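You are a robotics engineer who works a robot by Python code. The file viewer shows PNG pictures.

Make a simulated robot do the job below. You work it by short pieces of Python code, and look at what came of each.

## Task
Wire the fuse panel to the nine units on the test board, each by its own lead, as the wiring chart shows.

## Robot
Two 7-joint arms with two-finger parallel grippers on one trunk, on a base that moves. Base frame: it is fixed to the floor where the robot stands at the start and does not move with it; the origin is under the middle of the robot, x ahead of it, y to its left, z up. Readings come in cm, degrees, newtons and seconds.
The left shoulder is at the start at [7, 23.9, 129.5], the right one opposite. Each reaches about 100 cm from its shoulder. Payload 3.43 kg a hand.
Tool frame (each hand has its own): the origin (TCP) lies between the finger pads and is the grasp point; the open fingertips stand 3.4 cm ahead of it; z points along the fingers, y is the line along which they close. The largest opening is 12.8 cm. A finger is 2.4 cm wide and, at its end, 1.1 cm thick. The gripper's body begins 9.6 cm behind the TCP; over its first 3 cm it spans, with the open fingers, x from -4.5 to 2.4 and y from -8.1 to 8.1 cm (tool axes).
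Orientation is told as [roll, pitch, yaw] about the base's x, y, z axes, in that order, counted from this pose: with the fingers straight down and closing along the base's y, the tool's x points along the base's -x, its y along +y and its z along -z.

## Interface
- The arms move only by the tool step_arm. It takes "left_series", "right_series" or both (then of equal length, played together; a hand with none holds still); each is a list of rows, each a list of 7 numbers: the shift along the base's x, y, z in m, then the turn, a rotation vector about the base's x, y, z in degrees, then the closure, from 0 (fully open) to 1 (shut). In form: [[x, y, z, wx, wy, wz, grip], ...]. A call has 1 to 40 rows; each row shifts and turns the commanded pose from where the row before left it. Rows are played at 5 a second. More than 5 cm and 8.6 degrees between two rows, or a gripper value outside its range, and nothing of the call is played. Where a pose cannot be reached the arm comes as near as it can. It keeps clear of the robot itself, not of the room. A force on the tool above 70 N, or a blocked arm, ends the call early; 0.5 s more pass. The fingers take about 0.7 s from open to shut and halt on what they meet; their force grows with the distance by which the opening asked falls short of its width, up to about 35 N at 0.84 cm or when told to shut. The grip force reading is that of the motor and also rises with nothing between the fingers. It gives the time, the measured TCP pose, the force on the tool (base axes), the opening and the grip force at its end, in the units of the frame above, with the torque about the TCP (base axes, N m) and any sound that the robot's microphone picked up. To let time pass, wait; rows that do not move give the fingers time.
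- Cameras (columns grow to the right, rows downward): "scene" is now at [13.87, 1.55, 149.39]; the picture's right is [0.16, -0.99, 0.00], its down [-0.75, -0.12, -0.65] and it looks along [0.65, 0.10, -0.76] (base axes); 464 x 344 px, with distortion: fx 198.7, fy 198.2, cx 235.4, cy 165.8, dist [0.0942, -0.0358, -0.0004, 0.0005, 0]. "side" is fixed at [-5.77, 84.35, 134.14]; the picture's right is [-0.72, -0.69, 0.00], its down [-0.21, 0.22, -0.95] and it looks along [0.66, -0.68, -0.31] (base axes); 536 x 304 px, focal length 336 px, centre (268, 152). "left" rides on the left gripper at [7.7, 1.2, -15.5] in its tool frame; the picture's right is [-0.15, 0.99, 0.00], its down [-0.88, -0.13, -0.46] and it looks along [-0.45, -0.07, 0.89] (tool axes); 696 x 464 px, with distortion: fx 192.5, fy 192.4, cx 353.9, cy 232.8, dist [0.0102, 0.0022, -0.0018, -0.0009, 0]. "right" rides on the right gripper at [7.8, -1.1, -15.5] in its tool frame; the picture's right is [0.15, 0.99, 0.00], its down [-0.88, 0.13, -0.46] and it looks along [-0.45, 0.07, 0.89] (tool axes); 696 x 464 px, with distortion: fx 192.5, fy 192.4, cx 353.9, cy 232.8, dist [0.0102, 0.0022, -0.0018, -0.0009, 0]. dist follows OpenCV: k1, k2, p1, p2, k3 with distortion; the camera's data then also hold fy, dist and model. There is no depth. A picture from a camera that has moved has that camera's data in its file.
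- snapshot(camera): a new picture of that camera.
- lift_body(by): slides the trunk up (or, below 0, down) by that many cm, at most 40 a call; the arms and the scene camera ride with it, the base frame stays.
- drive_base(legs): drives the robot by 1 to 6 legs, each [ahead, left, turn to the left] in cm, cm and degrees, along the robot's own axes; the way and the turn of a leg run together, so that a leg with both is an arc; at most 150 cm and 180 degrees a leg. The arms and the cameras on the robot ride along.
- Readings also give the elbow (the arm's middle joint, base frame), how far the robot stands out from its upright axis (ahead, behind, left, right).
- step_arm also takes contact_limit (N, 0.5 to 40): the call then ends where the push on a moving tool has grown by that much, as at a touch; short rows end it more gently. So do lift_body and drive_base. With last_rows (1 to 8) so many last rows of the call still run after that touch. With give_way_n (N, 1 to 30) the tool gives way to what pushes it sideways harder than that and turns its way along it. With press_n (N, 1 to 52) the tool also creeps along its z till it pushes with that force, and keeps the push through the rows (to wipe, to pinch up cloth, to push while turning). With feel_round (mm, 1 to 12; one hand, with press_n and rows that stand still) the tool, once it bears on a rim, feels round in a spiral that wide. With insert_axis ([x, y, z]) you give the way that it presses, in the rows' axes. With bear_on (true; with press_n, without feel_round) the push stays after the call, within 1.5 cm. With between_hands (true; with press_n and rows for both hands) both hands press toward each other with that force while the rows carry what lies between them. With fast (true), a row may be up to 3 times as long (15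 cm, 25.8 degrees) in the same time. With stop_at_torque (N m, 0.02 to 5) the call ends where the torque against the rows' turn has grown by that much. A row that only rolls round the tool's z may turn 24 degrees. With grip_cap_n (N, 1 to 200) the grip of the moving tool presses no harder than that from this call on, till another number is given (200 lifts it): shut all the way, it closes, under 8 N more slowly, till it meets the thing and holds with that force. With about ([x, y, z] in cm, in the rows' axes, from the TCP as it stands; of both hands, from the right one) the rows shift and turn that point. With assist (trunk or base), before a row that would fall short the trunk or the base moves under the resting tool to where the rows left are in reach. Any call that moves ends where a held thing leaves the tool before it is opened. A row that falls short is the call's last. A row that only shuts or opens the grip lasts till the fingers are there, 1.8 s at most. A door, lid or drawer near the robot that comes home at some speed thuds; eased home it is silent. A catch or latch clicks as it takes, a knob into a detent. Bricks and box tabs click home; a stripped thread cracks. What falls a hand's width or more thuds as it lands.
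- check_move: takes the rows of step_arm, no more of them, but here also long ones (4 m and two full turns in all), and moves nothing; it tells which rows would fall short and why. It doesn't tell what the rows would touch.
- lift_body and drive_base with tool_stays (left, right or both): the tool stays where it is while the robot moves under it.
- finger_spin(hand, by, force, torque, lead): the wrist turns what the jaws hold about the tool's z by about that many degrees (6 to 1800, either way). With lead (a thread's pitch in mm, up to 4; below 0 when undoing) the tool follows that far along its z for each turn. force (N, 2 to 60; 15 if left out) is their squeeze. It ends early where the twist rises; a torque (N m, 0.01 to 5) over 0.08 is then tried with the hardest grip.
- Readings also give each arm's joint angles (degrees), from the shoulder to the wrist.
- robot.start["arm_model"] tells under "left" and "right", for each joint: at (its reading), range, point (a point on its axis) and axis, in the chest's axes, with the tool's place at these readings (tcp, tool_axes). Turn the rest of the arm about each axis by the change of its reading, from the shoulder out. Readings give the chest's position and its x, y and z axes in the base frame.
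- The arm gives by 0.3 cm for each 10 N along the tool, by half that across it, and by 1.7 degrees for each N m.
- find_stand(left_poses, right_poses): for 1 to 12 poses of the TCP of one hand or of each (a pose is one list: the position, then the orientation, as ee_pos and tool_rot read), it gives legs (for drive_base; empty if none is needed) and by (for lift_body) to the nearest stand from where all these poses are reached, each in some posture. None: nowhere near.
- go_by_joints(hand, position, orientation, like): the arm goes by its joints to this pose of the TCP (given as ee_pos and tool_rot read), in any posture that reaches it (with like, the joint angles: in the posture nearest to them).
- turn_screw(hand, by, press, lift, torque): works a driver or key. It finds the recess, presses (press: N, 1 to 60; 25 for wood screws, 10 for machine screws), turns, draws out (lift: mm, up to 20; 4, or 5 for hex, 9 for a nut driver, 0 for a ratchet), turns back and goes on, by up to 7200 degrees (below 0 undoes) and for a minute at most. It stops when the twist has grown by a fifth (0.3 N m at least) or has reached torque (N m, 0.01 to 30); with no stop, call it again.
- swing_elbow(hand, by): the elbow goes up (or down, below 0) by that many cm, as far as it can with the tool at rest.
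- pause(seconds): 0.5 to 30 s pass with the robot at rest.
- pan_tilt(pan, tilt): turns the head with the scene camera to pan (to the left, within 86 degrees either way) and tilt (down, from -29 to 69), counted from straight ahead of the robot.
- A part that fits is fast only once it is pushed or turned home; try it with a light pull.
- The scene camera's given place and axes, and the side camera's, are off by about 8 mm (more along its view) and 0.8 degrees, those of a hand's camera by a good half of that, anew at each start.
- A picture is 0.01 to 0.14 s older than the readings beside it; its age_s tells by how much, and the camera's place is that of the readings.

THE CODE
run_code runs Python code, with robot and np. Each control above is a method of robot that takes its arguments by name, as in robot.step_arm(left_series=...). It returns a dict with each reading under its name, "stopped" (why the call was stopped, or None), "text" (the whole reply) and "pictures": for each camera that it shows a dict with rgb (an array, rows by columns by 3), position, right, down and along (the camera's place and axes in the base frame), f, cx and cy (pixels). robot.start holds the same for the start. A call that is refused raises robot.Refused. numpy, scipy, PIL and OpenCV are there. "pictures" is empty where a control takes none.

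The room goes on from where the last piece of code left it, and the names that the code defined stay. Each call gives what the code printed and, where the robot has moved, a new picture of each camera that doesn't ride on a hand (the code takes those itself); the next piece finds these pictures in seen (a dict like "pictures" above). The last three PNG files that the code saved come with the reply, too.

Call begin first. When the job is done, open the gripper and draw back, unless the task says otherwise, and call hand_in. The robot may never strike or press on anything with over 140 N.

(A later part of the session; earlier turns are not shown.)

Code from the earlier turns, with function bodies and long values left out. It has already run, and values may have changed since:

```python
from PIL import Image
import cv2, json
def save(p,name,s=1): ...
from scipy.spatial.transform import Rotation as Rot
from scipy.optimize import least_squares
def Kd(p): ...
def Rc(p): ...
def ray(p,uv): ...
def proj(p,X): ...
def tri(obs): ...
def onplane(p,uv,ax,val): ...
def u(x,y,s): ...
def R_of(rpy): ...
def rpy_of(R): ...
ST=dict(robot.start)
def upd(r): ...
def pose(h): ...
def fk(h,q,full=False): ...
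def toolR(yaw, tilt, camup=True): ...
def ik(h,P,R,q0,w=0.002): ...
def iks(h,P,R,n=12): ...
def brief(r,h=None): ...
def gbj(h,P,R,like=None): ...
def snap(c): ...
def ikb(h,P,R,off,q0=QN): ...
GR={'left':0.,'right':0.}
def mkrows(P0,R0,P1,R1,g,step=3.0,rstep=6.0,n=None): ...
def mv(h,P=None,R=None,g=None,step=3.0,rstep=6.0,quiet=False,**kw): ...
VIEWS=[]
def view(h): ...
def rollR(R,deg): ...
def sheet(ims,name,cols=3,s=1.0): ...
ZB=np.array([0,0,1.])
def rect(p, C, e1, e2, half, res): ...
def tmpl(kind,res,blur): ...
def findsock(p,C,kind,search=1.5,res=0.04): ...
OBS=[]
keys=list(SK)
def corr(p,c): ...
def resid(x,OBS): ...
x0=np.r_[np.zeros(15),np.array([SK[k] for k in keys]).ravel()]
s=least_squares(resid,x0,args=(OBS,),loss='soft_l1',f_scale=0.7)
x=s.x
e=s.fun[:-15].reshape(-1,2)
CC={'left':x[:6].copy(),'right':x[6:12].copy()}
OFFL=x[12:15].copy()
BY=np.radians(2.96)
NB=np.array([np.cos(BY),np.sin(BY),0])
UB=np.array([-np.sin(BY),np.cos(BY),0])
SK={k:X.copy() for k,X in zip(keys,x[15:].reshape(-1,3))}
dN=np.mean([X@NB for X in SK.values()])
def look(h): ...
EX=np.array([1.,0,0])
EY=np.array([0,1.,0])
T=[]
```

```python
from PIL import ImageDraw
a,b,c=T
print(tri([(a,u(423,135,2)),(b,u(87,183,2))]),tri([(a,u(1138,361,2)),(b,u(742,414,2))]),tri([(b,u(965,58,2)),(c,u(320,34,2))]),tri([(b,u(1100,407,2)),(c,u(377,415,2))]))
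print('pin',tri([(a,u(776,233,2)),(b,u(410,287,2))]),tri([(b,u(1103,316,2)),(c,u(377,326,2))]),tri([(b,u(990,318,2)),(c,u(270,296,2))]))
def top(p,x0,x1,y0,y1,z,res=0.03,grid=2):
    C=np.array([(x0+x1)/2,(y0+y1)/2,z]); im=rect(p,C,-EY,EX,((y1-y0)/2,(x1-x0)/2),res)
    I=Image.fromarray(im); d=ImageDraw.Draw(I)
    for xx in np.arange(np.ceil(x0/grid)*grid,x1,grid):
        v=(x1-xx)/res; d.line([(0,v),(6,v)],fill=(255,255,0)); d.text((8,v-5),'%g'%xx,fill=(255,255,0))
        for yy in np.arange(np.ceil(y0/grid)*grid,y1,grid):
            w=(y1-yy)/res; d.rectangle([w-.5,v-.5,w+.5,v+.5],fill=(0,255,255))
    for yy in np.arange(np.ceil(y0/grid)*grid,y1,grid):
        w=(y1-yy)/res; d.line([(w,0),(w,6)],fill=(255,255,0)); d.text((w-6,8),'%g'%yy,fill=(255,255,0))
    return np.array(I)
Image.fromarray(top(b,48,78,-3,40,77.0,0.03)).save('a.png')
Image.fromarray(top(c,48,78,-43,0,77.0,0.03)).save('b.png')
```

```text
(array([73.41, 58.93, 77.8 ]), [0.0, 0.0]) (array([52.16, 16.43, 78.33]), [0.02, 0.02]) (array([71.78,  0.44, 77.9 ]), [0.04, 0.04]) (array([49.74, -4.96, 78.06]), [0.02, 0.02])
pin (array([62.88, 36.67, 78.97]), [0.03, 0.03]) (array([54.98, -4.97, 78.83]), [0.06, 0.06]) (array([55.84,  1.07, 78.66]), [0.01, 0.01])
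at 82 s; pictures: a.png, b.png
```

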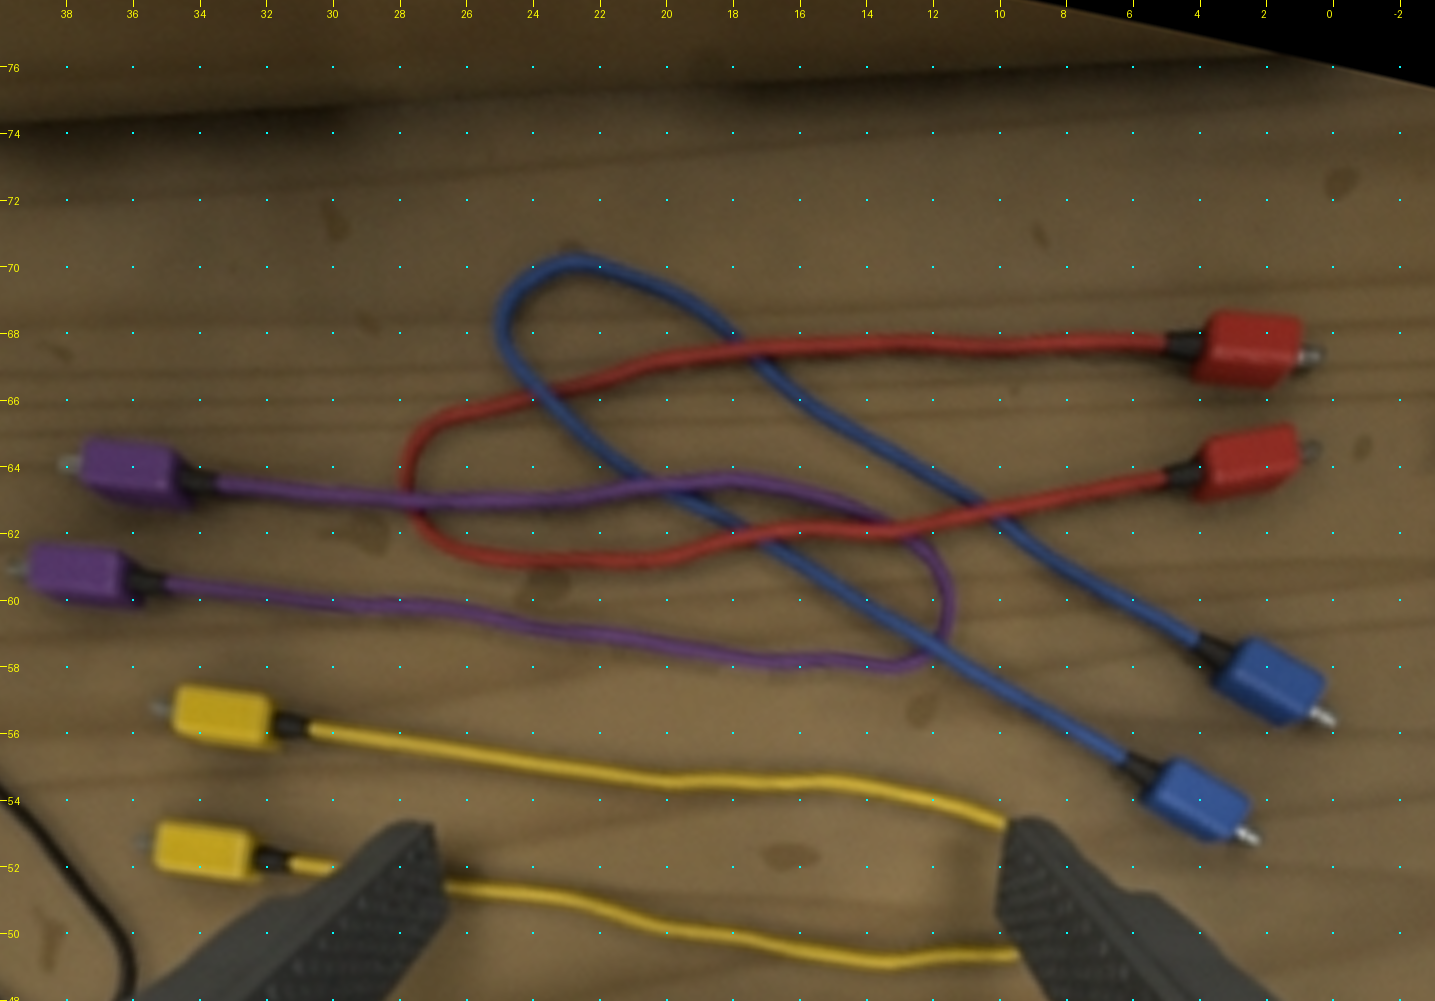

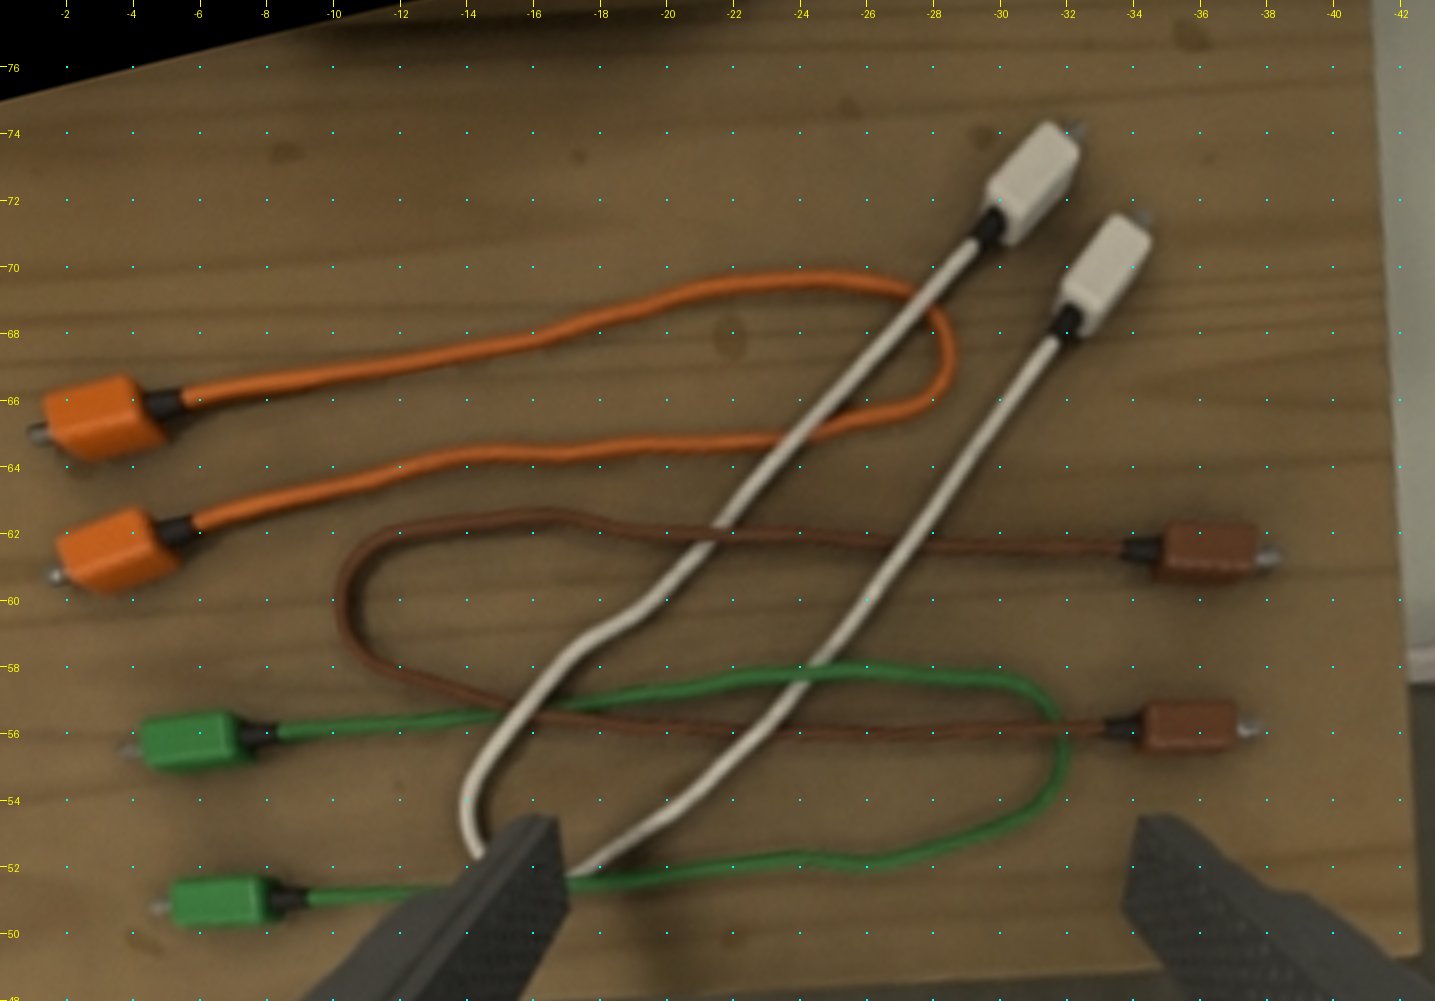

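```python
from scipy.optimize import minimize
ZT=78.0
def feat(rgb,col):
    f=rgb.astype(np.float32)+4; r,g,b=f[...,0],f[...,1],f[...,2]; s=r+g+b
    if col=='blue': v=(b-r)/s; lo,hi=-0.17,0.25
    elif col=='purple': v=(b-g)/s; lo,hi=-0.11,0.17
    elif col=='green': v=(g-r)/s; lo,hi=-0.06,0.25
    elif col=='red': v=(r-g)/s; lo,hi=0.09,0.42
    elif col=='orange': v=(r-b)/s; lo,hi=0.21,0.52
    elif col=='yellow': v=(g-b)/s; lo,hi=0.125,0.30
    elif col=='brown': v=(r-g)/s; lo,hi=0.08,0.19
    elif col=='white': v=(b-r)/s; lo,hi=-0.19,-0.06
    elif col=='black': v=(b-r)/s; lo,hi=-0.19,-0.04
    return np.clip((v-lo)/(hi-lo),0,1)
DIM=[2.6,1.45,1.45]
def Rz(d): return Rot.from_euler('z',d,degrees=True).as_matrix()
def boxpts(C,R,dim):
    return np.array([C+R@(np.array([i,j,k])*np.array(dim)/2) for i in(-1,1) for j in(-1,1) for k in(-1,1)])
def fitplug(ps,col,x,y,yaw,free=False,dim=None,zc=None):
    dim=list(dim or DIM); S=6; dat=[]
    for p in ps:
        c=proj(p,[x,y,ZT+.7]); w=int(2.9*192/((np.array([x,y,ZT])-p['position'])@p['along'])*1.2)
        u0,v0=max(0,int(c[0])-w),max(0,int(c[1])-w); F=feat(p['rgb'][v0:v0+2*w,u0:u0+2*w],col)
        dat.append((p,u0,v0,F))
    def cost(t):
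        d=t[3:6] if free else dim; e=0
        C=np.array([t[0],t[1],ZT+d[2]/2 if zc is None else zc])
        for p,u0,v0,F in dat:
            uv=(proj(p,boxpts(C,Rz(t[2]*20),d))-[u0,v0]+.5)*S-.5
            M=np.zeros((F.shape[0]*S,F.shape[1]*S),np.uint8); cv2.fillConvexPoly(M,cv2.convexHull((uv*16).astype(np.int32)),255,cv2.LINE_AA,4)
            M=cv2.GaussianBlur(cv2.resize(M,F.shape[::-1],interpolation=cv2.INTER_AREA).astype(np.float32)/255,(0,0),0.8)
            e+=(M*(1-2*F)).sum()/F.size
        return e
    t=np.array([x,y,yaw/20]+(dim if free else []))
    for st in(0.5,0.15):
        t=minimize(cost,t,method='Nelder-Mead',options=dict(initial_simplex=np.vstack([t,t+np.eye(len(t))*st]),xatol=0.01,fatol=1e-5)).x
    t[2]*=20; return t
EDG=[(0,1),(0,2),(0,4),(1,3),(1,5),(2,3),(2,6),(3,7),(4,5),(4,6),(5,7),(6,7)]
def crop(p,C,half=4.0,size=360,plug=None,marks=()):
    c=proj(p,C); w=half*192/max(3,(np.array(C)-p['position'])@p['along']); s=size/(2*w)
    A=np.array([[s,0,size/2-s*c[0]],[0,s,size/2-s*c[1]]]); im=cv2.warpAffine(p['rgb'],A,(size,size),flags=cv2.INTER_CUBIC)
    tp=lambda X:tuple(int(round(v)) for v in A@np.r_[proj(p,X),1])
    if plug is not None:
        Cc,R=plug; B=boxpts(Cc,R,DIM)
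        for i,j in EDG:
            if i%2 and j%2: cv2.line(im,tp(B[i]),tp(B[j]),(0,255,255),1,cv2.LINE_AA)
        cv2.circle(im,tp(Cc+R[:,0]*(DIM[0]/2+PIN)),2,(255,0,255),-1)
    for m in marks: cv2.drawMarker(im,tp(m),(0,255,0),cv2.MARKER_CROSS,9,1)
    return im
PIN=0.9
print(fitplug([a,b],'purple',63,34.8,85,True)); print(fitplug([b,c],'blue',57,2.6,-120,True)); print(fitplug([b,c],'green',55.2,-6.9,92,True));print(fitplug([b,c],'red',66.2,3.6,-92,True))
PL={}; ims=[]
for n,col,ps,g in [('b1','blue',[b,c],(57,2.6,-120)),('b2','blue',[b,c],(53.6,5,-120)),('r1','red',[b,c],(66.2,3.6,-92)),('r2','red',[b,c],(63,3.6,-80)),('y1','yellow',[b,a],(56,32.5,85)),('y2','yellow',[b],(52,33,85)),('p1','purple',[a,b],(63,34.8,85)),('p2','purple',[a,b],(60,36.2,85)),('k1','black',[a],(66,51,48)),('k2','black',[a],(63,53.5,48)),('o1','orange',[c,b],(64.3,-4.3,100)),('o2','orange',[c,b],(60.5,-4.8,105)),('g1','green',[c,b],(55.2,-6.9,92)),('g2','green',[c,b],(50.7,-7.8,92)),('w1','white',[c],(70.8,-30.5,-40)),('w2','white',[c],(68.3,-32.7,-35)),('n1','brown',[c],(60.6,-35.5,-90)),('n2','brown',[c],(55.6,-35,-90))]:
    t=fitplug(ps,col,*g); PL[n]=t; print(n,t); C=np.array([t[0],t[1],ZT+DIM[2]/2]); ims.append(crop(ps[0],C,3.2,230,(C,Rz(t[2]))))
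sheet(ims,'a.png',6)
```

```text
[62.76 34.53 84.42  2.36  1.08  1.51]
[  56.99    3.04 -121.8     2.28    1.12    1.4 ]
[55.32 -7.11 95.44  1.89  1.18  1.55]
[ 66.35   3.63 -94.26   2.22   1.12   1.34]
b1 [  56.97    2.99 -113.75]
b2 [  53.64    5.05 -113.07]
r1 [  66.3     3.59 -104.79]
r2 [ 63.1    3.66 -84.93]
y1 [55.95 31.89 82.4 ]
y2 [52.23 32.59 82.85]
p1 [62.75 34.53 79.07]
p2 [59.92 35.93 80.5 ]
k1 [65.56 51.51 35.96]
k2 [62.84 54.1  45.6 ]
o1 [ 64.35  -4.49 111.66]
o2 [ 60.65  -4.89 114.41]
g1 [55.32 -7.09 97.93]
g2 [50.86 -7.96 92.01]
w1 [ 70.95 -30.41 -37.77]
w2 [ 68.41 -32.43 -34.02]
n1 [ 60.59 -35.29 -86.32]
n2 [ 55.72 -34.72 -81.41]
at 82 s; pictures: a.png
```

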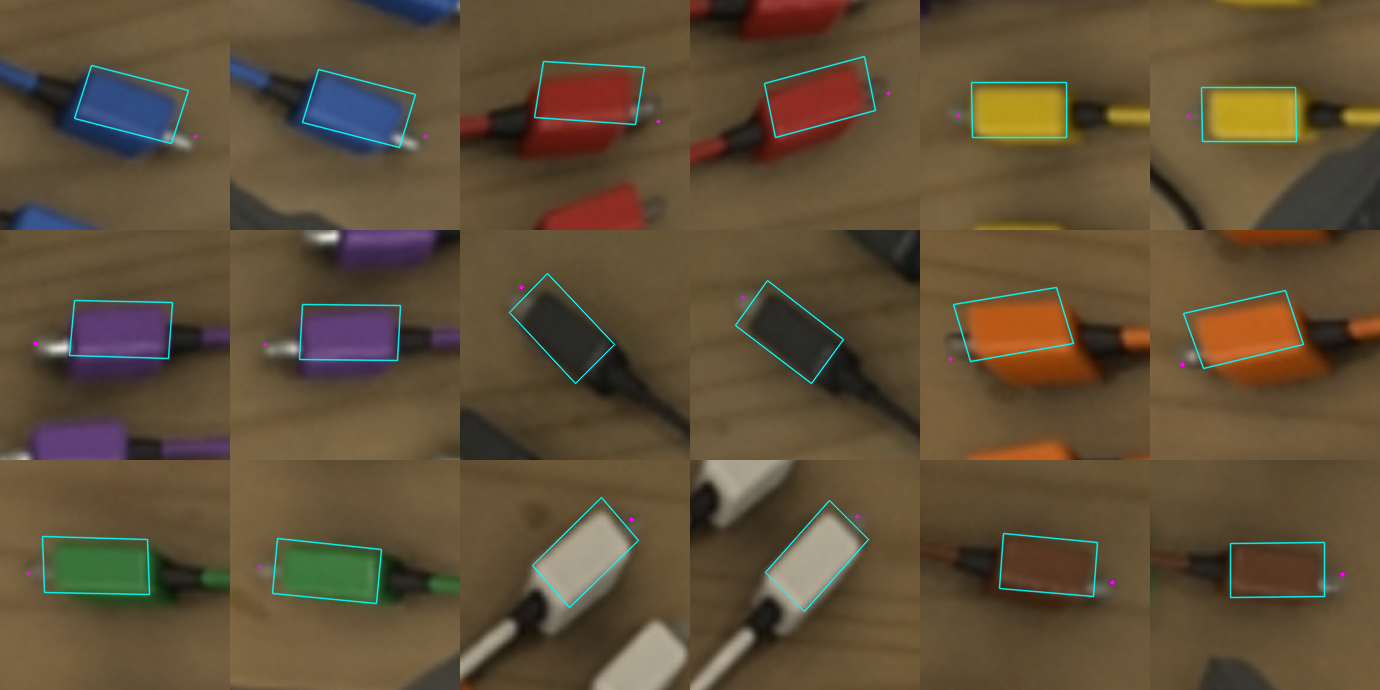

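```python
DIM=[2.4,1.3,1.4]
def handpts(gap=3.0):
    pts=[]
    for z,(xa,xb),y in[(3.4,(-1.2,1.2),gap/2+1.1),(-2,(-1.3,1.3),gap/2+1.7),(-9.6,(-4.5,2.4),7.6),(-12.6,(-4.5,3.5),7.6),(-17,(-4.5,4),7.6)]:
        pts+=[[xx,s*y,z] for xx in(xa,xb) for s in(-1,1)]
    pts+=[[xx,yy,zz] for xx in(6,10.5) for yy in(-4,4) for zz in(-15,-20)]
    pts+=[[5.2*np.cos(t),5.2*np.sin(t),zz] for t in np.arange(0,6.28,.785) for zz in(-19,-29)]
    return np.array(pts)
BOX=[(71.85,-4,12.5,87,107.5),(70.8,21.5,33.5,85,113),(70.8,-25,-13,85,113),(70.8,-13.5,22,110,120),(75.2,-28,37,78,123),(76.3,-500,500,0,300)]
def obsd(X):
    X=np.atleast_2d(X); n=X@NB; w=X@UB; z=X[:,2]; ds=[]
    for n0,u0,u1,z0,z1 in BOX:
        d=np.c_[n0-n,np.maximum(u0-w,w-u1),np.maximum(z0-z,z-z1)]
        ds.append(np.linalg.norm(np.maximum(d,0),axis=1)+np.minimum(d.max(1),0))
    dt=np.linalg.norm(np.maximum(np.c_[46-n,z-ZT],0),axis=1)
    return np.min(ds,0),dt
def clear(h,P,R,q=None):
    X=P+handpts()@R.T; db,dt=obsd(X); o=dict(fing=db[:8].min(),body=db[8:].min(),tab=dt[8:].min())
    if q is not None:
        pts=fk(h,q,True)[2]; L=np.array([pts[3]+(pts[5]-pts[3])*t for t in np.linspace(0,1,8)]); db,dt=obsd(L); o['arm']=min(db.min(),dt.min())-7
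    return {k:round(float(v),1) for k,v in o.items()}
def gpose(x,y,yaw,tilt=45,margin=0.25,lift=0.0):
    A=Rz(yaw)[:,0]; s,c_=np.sin(np.radians(tilt)),np.cos(np.radians(tilt))
    P=np.array([x,y,0])+A*(DIM[0]/2-margin-(3.4*s+1.2*c_)); P[2]=ZT+3.4*c_+1.2*s+lift
    return P,toolR(yaw,tilt)
def plan(h,wps):
    q=np.array(ST[h+'_joint angles']); P0,R0=pose(h)
    for P,R in wps:
        worst={}; em=0
        for t in np.linspace(0,1,7)[1:]:
            Pt=P0+(np.array(P)-P0)*t; Rt=Rot.from_rotvec(Rot.from_matrix(R@R0.T).as_rotvec()*t).as_matrix()@R0
            q,e=ik(h,Pt,Rt,q); em=max(em,e)
            for k,v in clear(h,Pt,Rt,q).items(): worst[k]=min(worst.get(k,99),v)
        print('  ',np.round(P,1),q.round(),'err',round(em,1),worst); P0,R0=np.array(P,float),R
def chk(h,wps):
    P0,R0=pose(h); rows=[]
    for P,R in wps:
        rows+=mkrows(P0,R0,P,R,GR[h],8,20); P0,R0=np.array(P,float),R
    r=robot.check_move(**{h+'_series':rows}); print('check:',r['text'][:500])
def gof(gap): return float(np.clip(1-gap/12.8,0,1))
mv('right',[52,-32,100],toolR(0,45),quiet=True)
t=fitplug([b,c],'blue',*PL['b2']); print(t)
wps=[([52,15,92],toolR(-40,35)),gpose(*t,lift=6),gpose(*t)]
plan('left',wps); chk('left',wps)
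```

```text
[  53.64    5.09 -117.93]
   [52 15 92] [  47.   37.  -68.  124.   38.  -74. -143.] err 0.0 {'fing': 15.2, 'body': 15.4, 'tab': 15.4, 'arm': 19.4}
   [54.7  7.1 87.3] [  92.   12. -143.   76.    1.   43. -120.] err 0.0 {'fing': 12.9, 'body': 0.8, 'tab': 12.9, 'arm': 0.8}
   [54.7  7.1 81.3] [  85.   10. -142.   68.    0.   44. -122.] err 0.0 {'fing': 12.9, 'body': 0.8, 'tab': 6.9, 'arm': 0.8}
check: every row is in reach
at 83 s; pictures: scene, side
```

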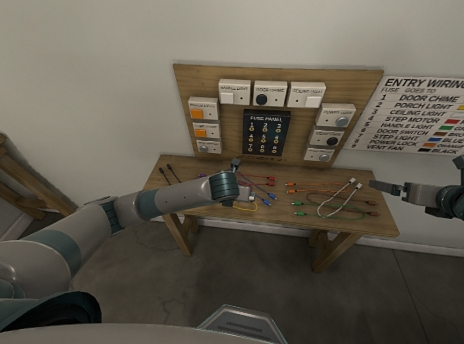

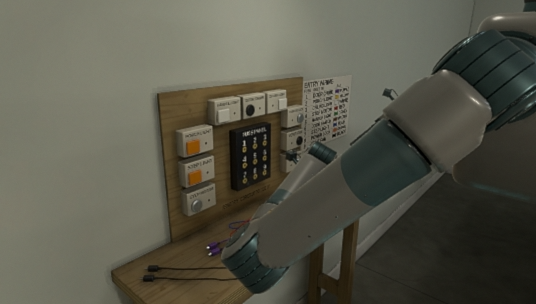

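```python
wps=[([52,15,90],toolR(-40,35)),gpose(t[0],t[1],-100,lift=5)]
plan('left',wps)
mv('left',*wps[0],g=gof(2.7)); mv('left',*wps[1])
print(clear('left',*pose('left'),ST['left_joint angles']))
p=look('left'); t=fitplug([p],'blue',*t); print(t)
def plugC(t): return np.array([t[0],t[1],ZT+DIM[2]/2])
sheet([p['rgb'],crop(p,plugC(t),5,464,(plugC(t),Rz(t[2])))],'a.png',2)
```

```text
[52 15 90] [  46.   37.  -69.  122.   36.  -71. -143.] err 0.0 {'fing': 15.2, 'body': 15.5, 'tab': 15.1, 'arm': 19.4}
   [54.   7.4 86.3] [  94.   16. -144.   88.   14.   23. -122.] err 0.0 {'fing': 13.9, 'body': 6.8, 'tab': 11.9, 'arm': 5.7}
left pos [51.97, 14.99, 89.8] rot [0.0, 35.1, 139.8] F [-0.5, 0.1, 0.2] gap 2.69 gf 0.0 q [  46.   38.  -70.  123.   36.  -71. -143.] elb [30.73, 55.59, 105.39]
   err [-0.03 -0.01 -0.2 ] 0.2
left pos [54.13, 7.46, 86.47] rot [0.5, 44.9, 80.4] F [-0.5, -0.4, 0.0] gap 2.69 gf 0.1 q [  96.   15. -147.   90.   21.   23. -127.] elb [46.05, 41.14, 130.72]
   err [0.09 0.1  0.22] 0.4
{'fing': 13.8, 'body': 6.6, 'tab': 12.0, 'arm': 6.0}
[  53.63    4.8  -121.37]
at 88 s; pictures: scene, side, a.png
```

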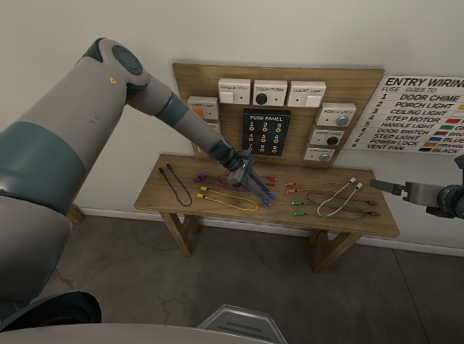

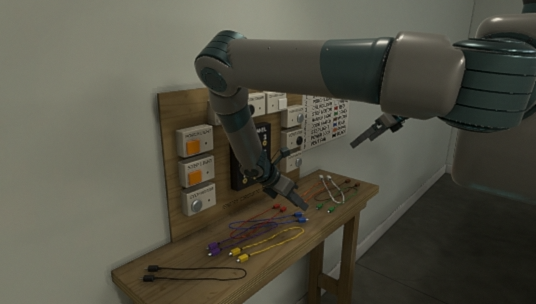

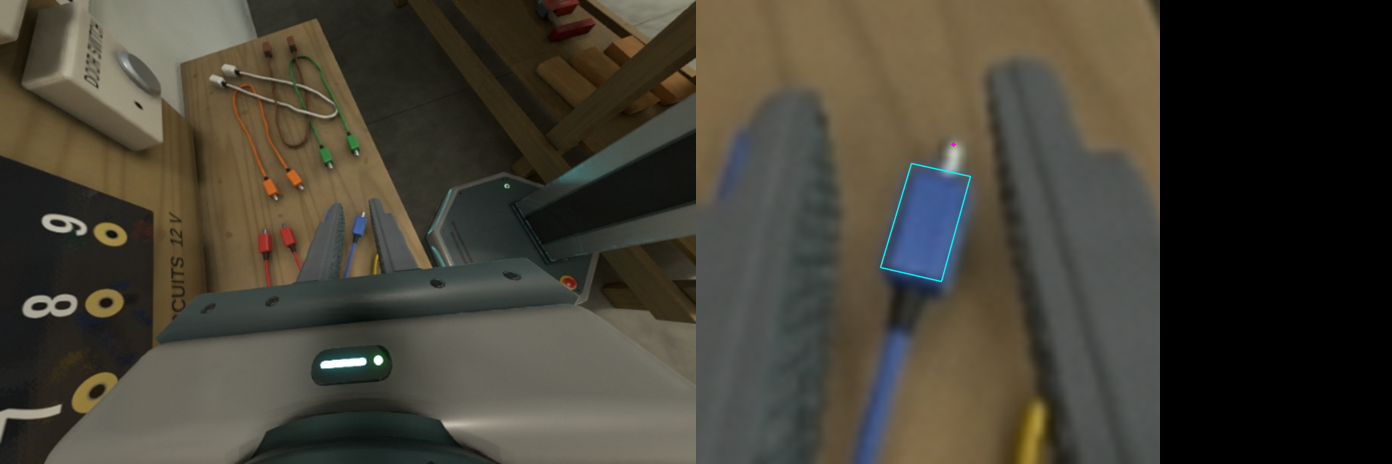

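```python
G,RG=gpose(t[0],t[1],-101)
mv('left',G+[0,0,1.0],RG,step=1.5)
p=look('left'); t=fitplug([p],'blue',*t); print(t)
G,RG=gpose(t[0],t[1],-101)
r=mv('left',G+[0,0,-0.4],RG,step=0.1,contact_limit=3); print(G, r['text'][:300])
p2=look('left')
sheet([crop(p,plugC(t),4,400,(plugC(t),Rz(t[2]))),crop(p2,plugC(t),4,400,(plugC(t),Rz(t[2])))],'a.png',2)
```

```text
left pos [54.04, 7.17, 82.3] rot [-0.2, 45.1, 78.8] F [-0.1, -0.1, 0.0] gap 2.69 gf 0.0 q [  87.   16. -141.   83.    8.   23. -120.] elb [45.76, 41.68, 125.41]
   err [-0.03  0.11  0.05] 0.2
[  53.67    4.91 -122.3 ]
left pos [54.14, 7.15, 81.33] rot [-0.2, 45.1, 78.8] F [1.5, 0.2, 1.2] gap 2.68 gf 0.0 q [  84.   17. -138.   82.    1.   24. -115.] elb [45.2, 42.54, 123.36]
STOPPED stopped in row 13 (left hand): the force on the tool changed by as much as was asked; the commanded pose now lies on the row's line, as far along as the tool got
   err [ 0.03 -0.02  0.48] 0.2
[54.11  7.17 81.25] clock: 92.9
left_ee_pos: [54.14, 7.15, 81.33]
left_tool_rot: [-0.2, 45.1, 78.8]
left_contact_force: [1.5, 0.2, 1.2]
left_ft_torque: [0.01, 0.0, 0.02]
left_finger_gap: 2.68
left_finger_force: 0.0
left_joint angles: [84.5, 16.8, -138.1, 81.6, 0.7, 23.6, -115.1]
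left_elbow: [45.2, 42.54, 123.36]
right_
at 93 s; pictures: scene, side, a.png
```

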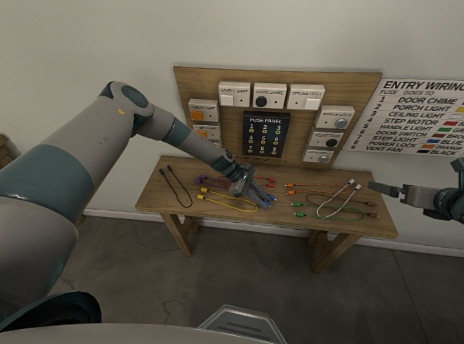

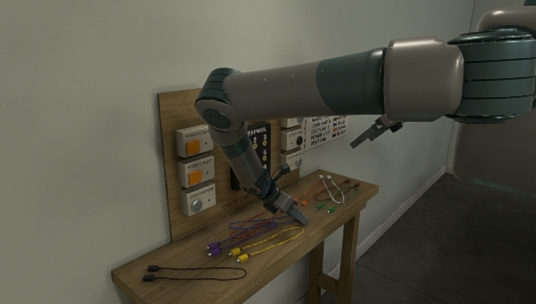

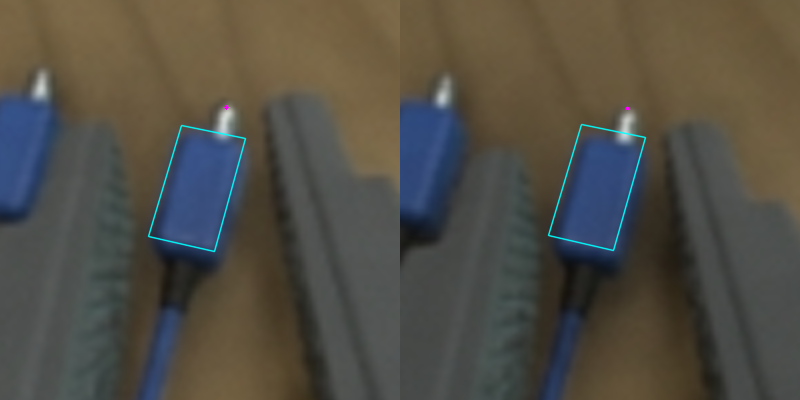

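```python
def grip(h,g,n=3,**kw):
    GR[h]=g; r=upd(robot.step_arm(**{h+'_series':[[0,0,0,0,0,0,g]]*n},**kw)); return r
def rel(h,d,n=None,step=1.0,**kw):
    d=np.array(d,float); n=n or max(1,int(np.ceil(np.linalg.norm(d)/step)))
    return upd(robot.step_arm(**{h+'_series':[[*map(float,d/n/100),0,0,0,GR[h]]]*n},**kw))
rel('left',[0,0,0.3]); brief(grip('left',gof(2.0)),'left')
r=rel('left',[0,0,-0.8],step=0.07,contact_limit=3); brief(r,'left')
brief(rel('left',[0,0,0.12]),'left')
brief(grip('left',1.0,5),'left'); p=look('left')
brief(rel('left',[0,0,3]),'left'); p2=look('left')
def tipview(p,half=3.5,size=400,marks=()): return crop(p,p['P']+p['R']@np.array([0.5,0,3.0]),half,size,marks=marks)
sheet([tipview(p),tipview(p2)],'a.png',2)
```

```text
left pos [54.12, 7.03, 81.64] rot [-0.1, 45.0, 78.7] F [0.3, 0.2, 0.0] gap 2.02 gf 0.0 q [  85.   17. -138.   82.    1.   23. -115.] elb [45.39, 42.36, 124.28]
left pos [54.06, 7.04, 81.37] rot [-0.1, 45.2, 78.8] F [1.1, -0.2, 0.5] gap 2.02 gf 0.2 q [  84.   17. -138.   82.    0.   24. -115.] elb [45.29, 42.31, 123.93]
STOPPED stopped in row 9 (left hand): the force on the tool changed by as much as was asked; the commanded pose now lies on the row's line, as far along as the tool got
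left pos [54.12, 7.02, 81.28] rot [-0.1, 45.1, 78.8] F [0.6, 0.1, 0.0] gap 2.02 gf 0.3 q [  85.   17. -138.   82.    0.   24. -115.] elb [45.24, 42.36, 124.06]
left pos [54.12, 7.03, 81.29] rot [0.2, 44.9, 78.9] F [0.2, -0.1, 0.3] gap 1.29 gf 35.1 q [  85.   17. -138.   82.    0.   24. -115.] elb [45.45, 42.11, 123.69]
left pos [54.13, 6.97, 84.24] rot [0.1, 44.9, 78.9] F [0.5, 0.0, 0.2] gap 1.29 gf 34.8 q [  89.   18. -139.   86.    0.   23. -112.] elb [45.48, 42.85, 126.55]
at 100 s; pictures: scene, side, a.png
```

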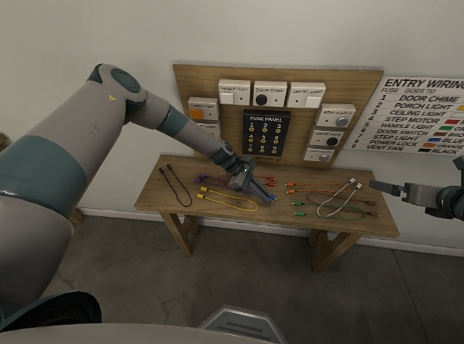

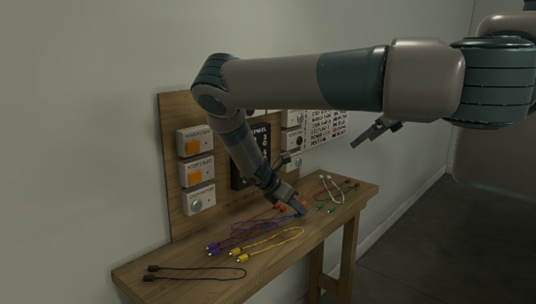

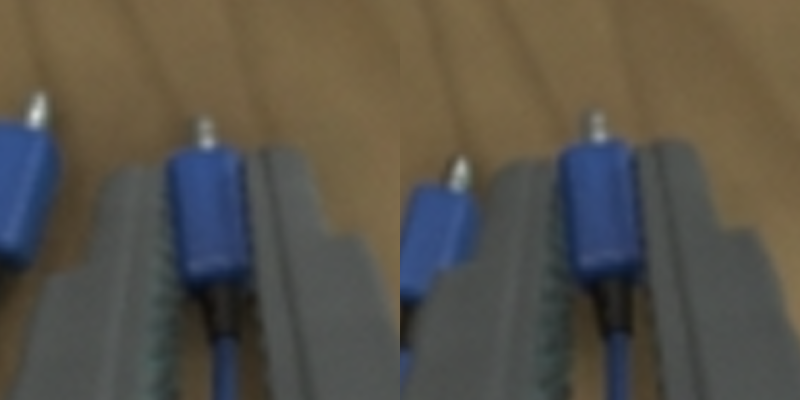

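```python
def big(cam,box,s,name):
    p=snap(cam); x0,y0,x1,y1=box; im=cv2.resize(p['rgb'][y0:y1,x0:x1],None,fx=s,fy=s,interpolation=cv2.INTER_CUBIC); Image.fromarray(im).save(name); return p
mv('right',[52,-18,90],toolR(45,50),quiet=True)
mv('left',[55,10,93],toolR(-80,45),step=1.5,rstep=4)
pr=look('right'); Image.fromarray(cv2.resize(pr['rgb'][:300,100:600],None,fx=2.5,fy=2.5,interpolation=cv2.INTER_CUBIC)).save('a.png')
big('side',(130,130,390,290),4,'b.png');
```

```text
left pos [54.88, 10.0, 93.11] rot [0.0, 44.9, 100.2] F [-0.1, 0.6, 0.0] gap 1.29 gf 35.4 q [ 100.   26. -139.  106.    6.    2. -101.] elb [43.22, 48.67, 133.89]
   err [-0.12  0.    0.11] 0.2
at 105 s; pictures: scene, side, a.png, b.png
```

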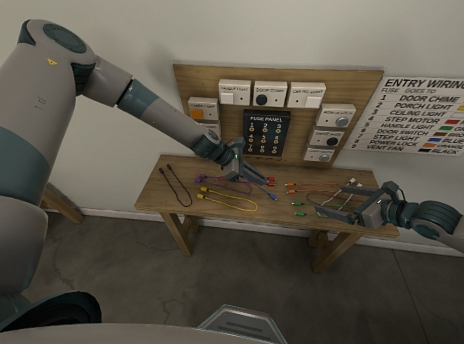

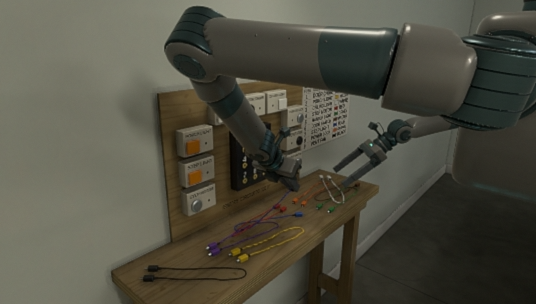

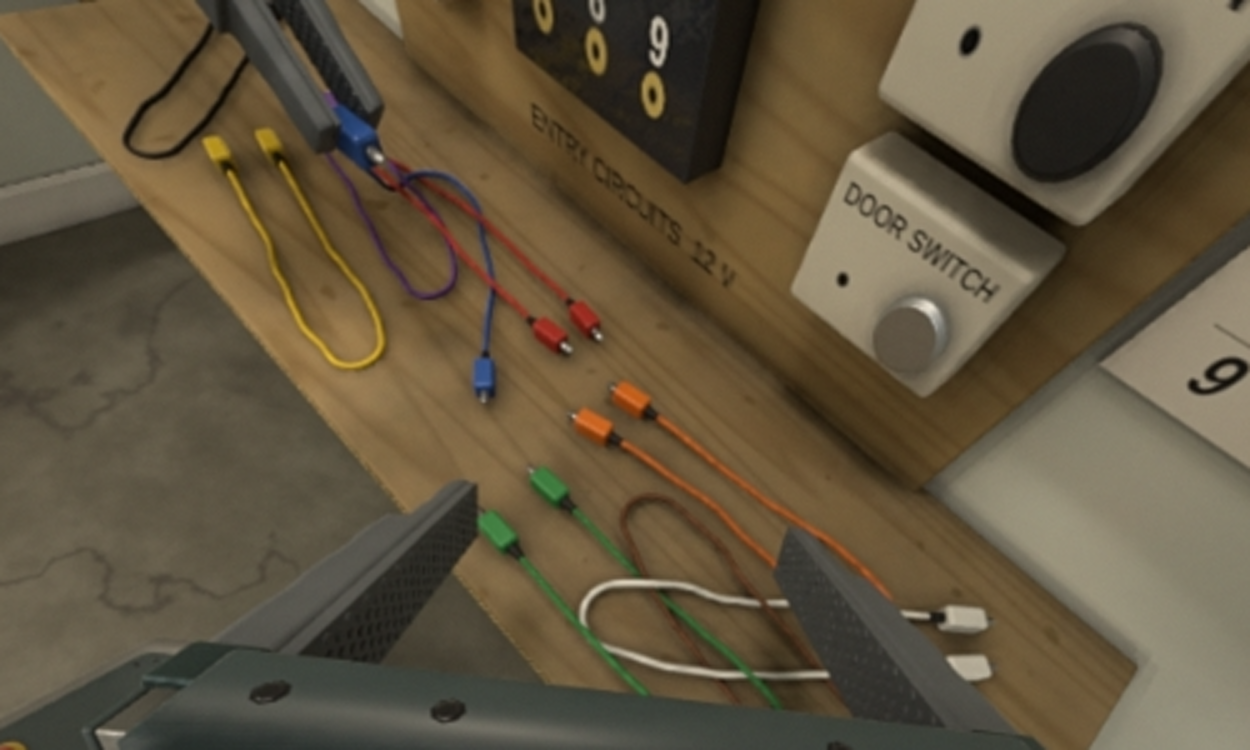

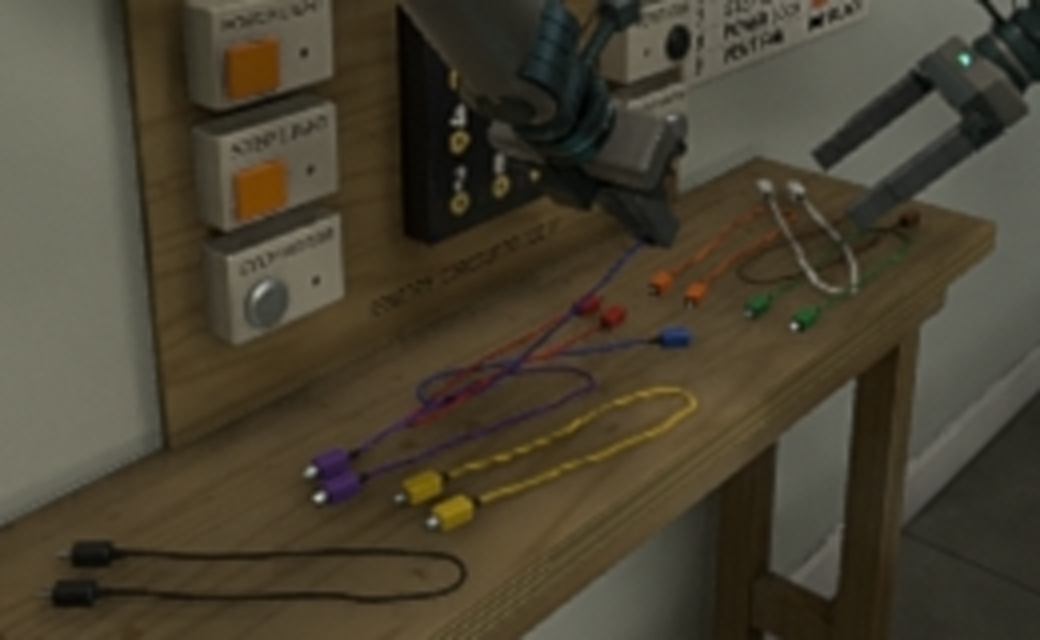

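```python
mv('right',[52,-30,98],toolR(0,45),quiet=True)
mv('left',[55,16,92],toolR(3,45),step=1.5,rstep=4)
p=look('left'); Image.fromarray(cv2.resize(p['rgb'][50:300,130:600],None,fx=3,fy=3,interpolation=cv2.INTER_CUBIC)).save('a.png')
big('side',(130,130,390,290),4,'b.png');
```

```text
left pos [55.0, 15.83, 92.05] rot [-0.5, 44.9, -177.5] F [-0.2, -0.4, -0.3] gap 1.29 gf 35.2 q [  80.   23. -116.  122.   23.  -89.  -64.] elb [43.71, 46.17, 121.42]
   err [ 0.   -0.17  0.05] 0.4
at 113 s; pictures: scene, side, a.png, b.png
```

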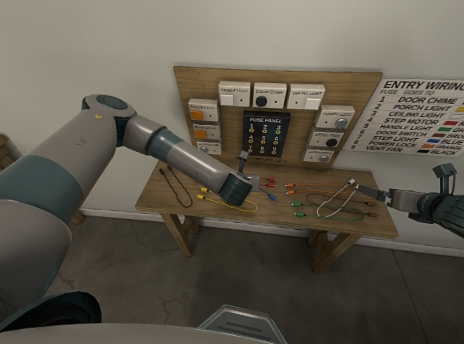

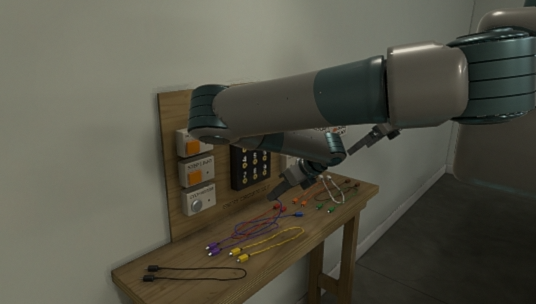

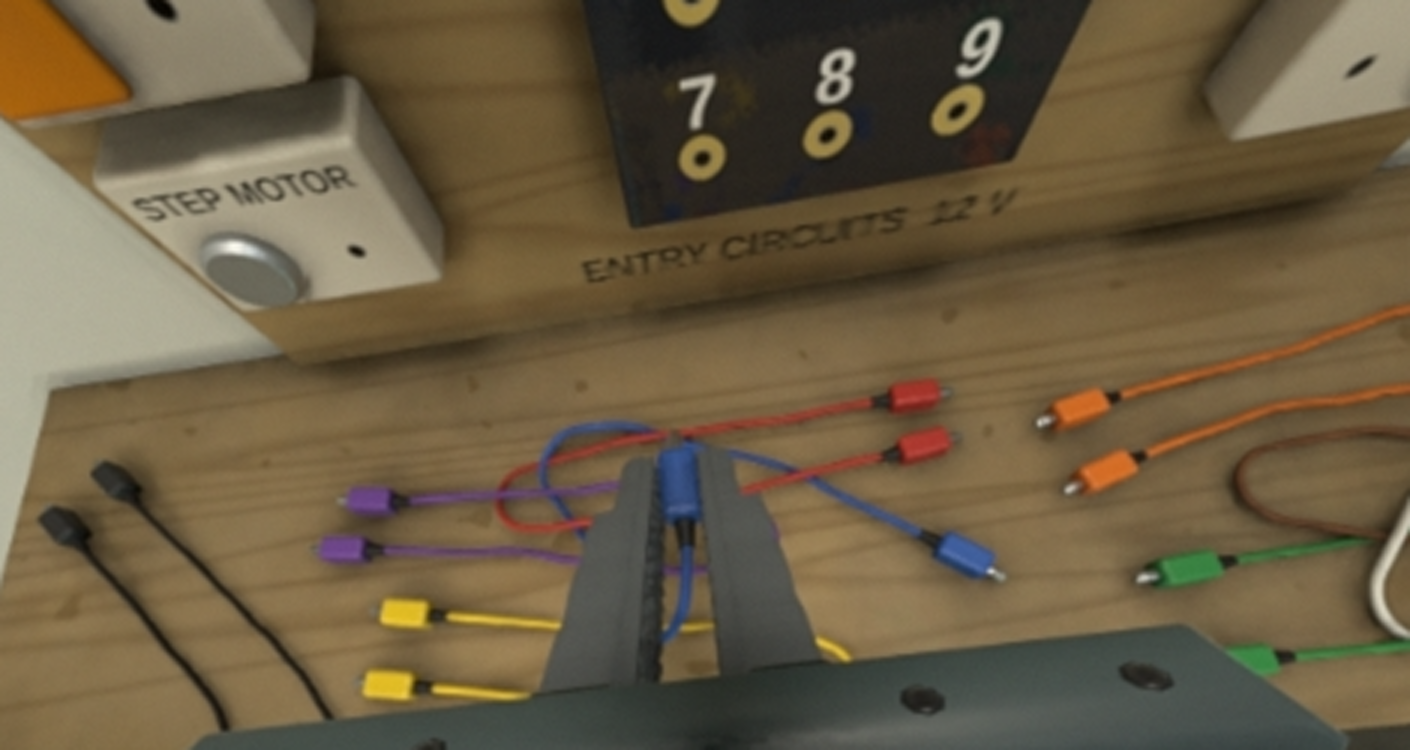

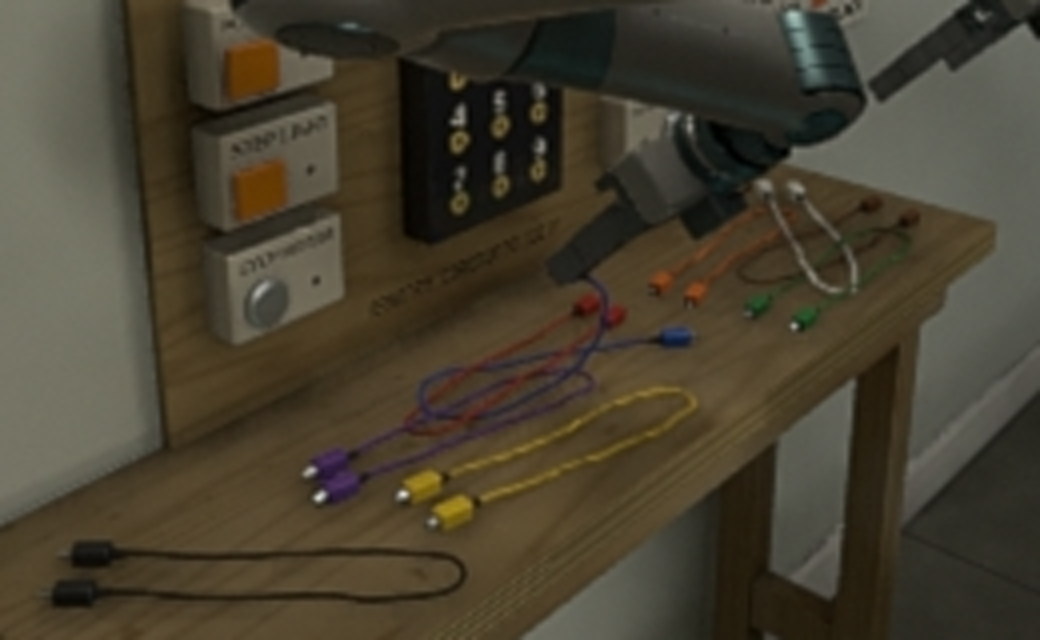

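```python
YB=np.degrees(BY)
def inhand(p,col,tilt=45,dz=-2.58,a0=2.3):
    # plug pose in the tool frame, height fixed by the grasp on the bench
    Rg=toolR(0,tilt); S=6
    def posef(t):
        C=Rg.T@np.array([t[0],t[1],dz]); R=Rg.T@Rz(t[2]*10); return p['P']+p['R']@C,p['R']@R,C,R
    c=proj(p,posef([a0,0,0])[0]); w=26; u0,v0=int(c[0])-w,int(c[1])-w; rgb=p['rgb'][v0:v0+2*w,u0:u0+2*w]; F=feath(rgb,col)
    def cost(t):
        C,R,_,_=posef(t); uv=(proj(p,boxpts(C,R,DIM))-[u0,v0]+.5)*S-.5
        M=np.zeros((F.shape[0]*S,F.shape[1]*S),np.uint8); cv2.fillConvexPoly(M,cv2.convexHull((uv*16).astype(np.int32)),255,cv2.LINE_AA,4)
        M=cv2.GaussianBlur(cv2.resize(M,F.shape[::-1],interpolation=cv2.INTER_AREA).astype(np.float32)/255,(0,0),0.8)
        return (M*(1-2*F)).sum()/F.size+0.002*t[2]**2
    t=np.array([a0,0,0.])
    for st in(0.3,0.1): t=minimize(cost,t,method='Nelder-Mead',options=dict(initial_simplex=np.vstack([t,t+np.eye(3)*st]),xatol=0.005,fatol=1e-6)).x
    return t*[1,1,10],posef(t)
def feath(rgb,col):
    f=rgb.astype(np.float32)+4; r,g,b=f[...,0],f[...,1],f[...,2]; s=r+g+b
    if col=='blue': return np.clip(((b-r)/s-0.0)/0.25,0,1)
    if col=='purple': return np.clip(((b-g)/s-0.0)/0.17,0,1)
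    if col=='green': return np.clip(((g-r)/s-0.02)/0.22,0,1)
    return feat(rgb,col)
th,(C,R,Ct,Rt)=inhand(p,'blue'); print(th)
def ipose(k,back,a=2.3,l=0,dz=-2.58,tilt=45,h='left'):
    S=SK[k]+(OFFL if h=='left' else 0)
    return S-NB*(DIM[0]/2+a+back)-UB*l-ZB*dz,toolR(YB,tilt)
mv('left',*ipose('7',4,th[0],th[1]),step=2)
p1=look('left'); f=findsock(p1,SK['7'],'ring',0.8); print(f[0]-SK['7'],f[2])
mv('left',*ipose('7',1.6,th[0],th[1]),step=1)
p=look('left'); f=findsock(p,SK['8'],'ring',0.8); print(f[0]-SK['8'],f[2])
th,(C,R,Ct,Rt)=inhand(p,'blue'); print(th,C-SK['7'])
sheet([crop(p1,SK['7']-NB*3,4,450,marks=[SK['7']]),crop(p,C+NB,4,450,(C,R),marks=[SK['7']])],'a.png',2)
```

```text
[ 2.59 -0.   -2.74]
left pos [63.63, 14.11, 93.03] rot [0.0, 44.7, -177.0] F [0.0, -0.7, -0.1] gap 1.29 gf 35.1 q [  82.   21. -113.  108.   28.  -78.  -71.] elb [44.63, 44.18, 123.19]
   err [ 0.18  0.26 -0.  ] 0.3
[ 0.01 -0.11  0.05] 0.9765819907188416
left pos [65.8, 13.91, 92.99] rot [0.5, 45.3, -176.6] F [0.4, -0.1, -0.1] gap 1.29 gf 34.9 q [  82.   20. -112.  104.   28.  -76.  -73.] elb [44.65, 43.95, 123.32]
   err [-0.04 -0.07 -0.04] 0.5
[ 0.01 -0.22 -0.27] 0.9776304960250854
[ 2.45 -0.03 -1.65] [-2.94 -0.41 -0.16]
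at 115 s; pictures: scene, side, a.png
```

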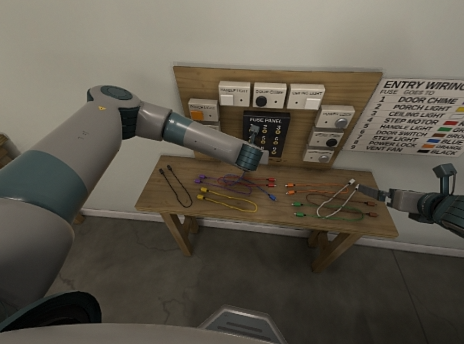

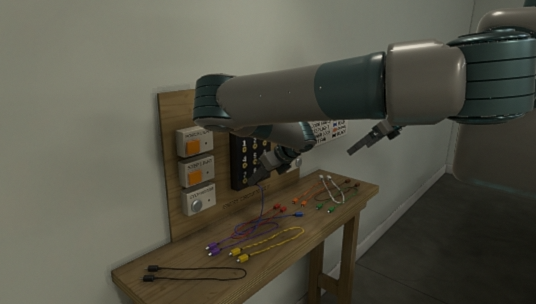

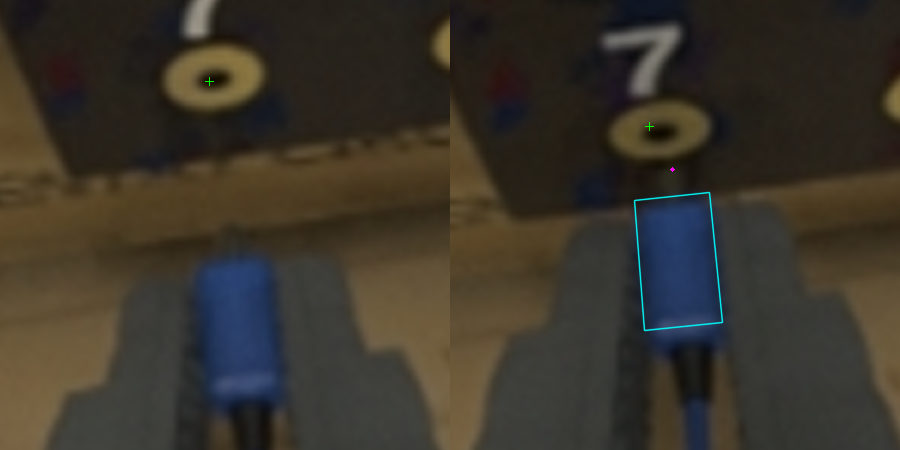

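```python
CT={}
for h in('left','right'):
    ts=[];rs=[]
    for v in VIEWS:
        if v['h']!=h: continue
        w=corr(v,CC[h]); ts.append(v['R'].T@(w['position']-v['P'])); rs.append(v['R'].T@Rc(w))
    rr=Rot.from_matrix(rs); m=rr.mean(); print(h,np.mean(ts,0),np.std(ts,0),np.degrees((rr*m.inv()).as_rotvec()).std(0))
    CT[h]=(np.mean(ts,0),m.as_matrix())
def setpose(p,P,R):
    q=dict(p); t,Rr=CT[p['h']]; q['P']=np.array(P,float); q['R']=R; q['position']=P+R@t; q['right'],q['down'],q['along']=(R@Rr).T; return q
def look(h):
    r=robot.snapshot(camera=h); p=r['pictures'][h]; p=corr(p,CC[h]); p['h']=h
    t,Rr=CT[h]; R=Rc(p)@Rr.T; p['R']=R; p['P']=p['position']-R@t; return p
for i in range(3):
    p=look('left'); print(p['P'],rpy_of(p['R']),inhand(p,'blue')[0], findsock(p,SK['8'],'ring',0.8)[0]-SK['8'])
print(pose('left')[0],ST['left_tool_rot'])
r=robot.snapshot(camera='left'); print(r.keys())
```

```text
left [  7.23   0.78 -15.54] [0.1  0.06 0.06] [0.07 0.05 0.07]
right [  7.56  -1.07 -15.89] [0.07 0.09 0.08] [0.14 0.05 0.06]
[65.75 13.88 93.09] [   0.38   45.23 -176.8 ] [ 2.45  0.   -1.88] [ 0.01 -0.22 -0.28]
[65.75 13.88 93.09] [   0.38   45.23 -176.8 ] [ 2.45  0.01 -1.71] [ 0.01 -0.22 -0.27]
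[65.75 13.88 93.09] [   0.38   45.23 -176.8 ] [ 2.45  0.01 -1.7 ] [ 0.01 -0.22 -0.28]
[65.8  13.91 92.99] [0.5, 45.3, -176.6]
dict_keys(['stopped', 'text', 'taken', 'pictures'])
at 115 s; pictures: none, as the robot has not moved
```

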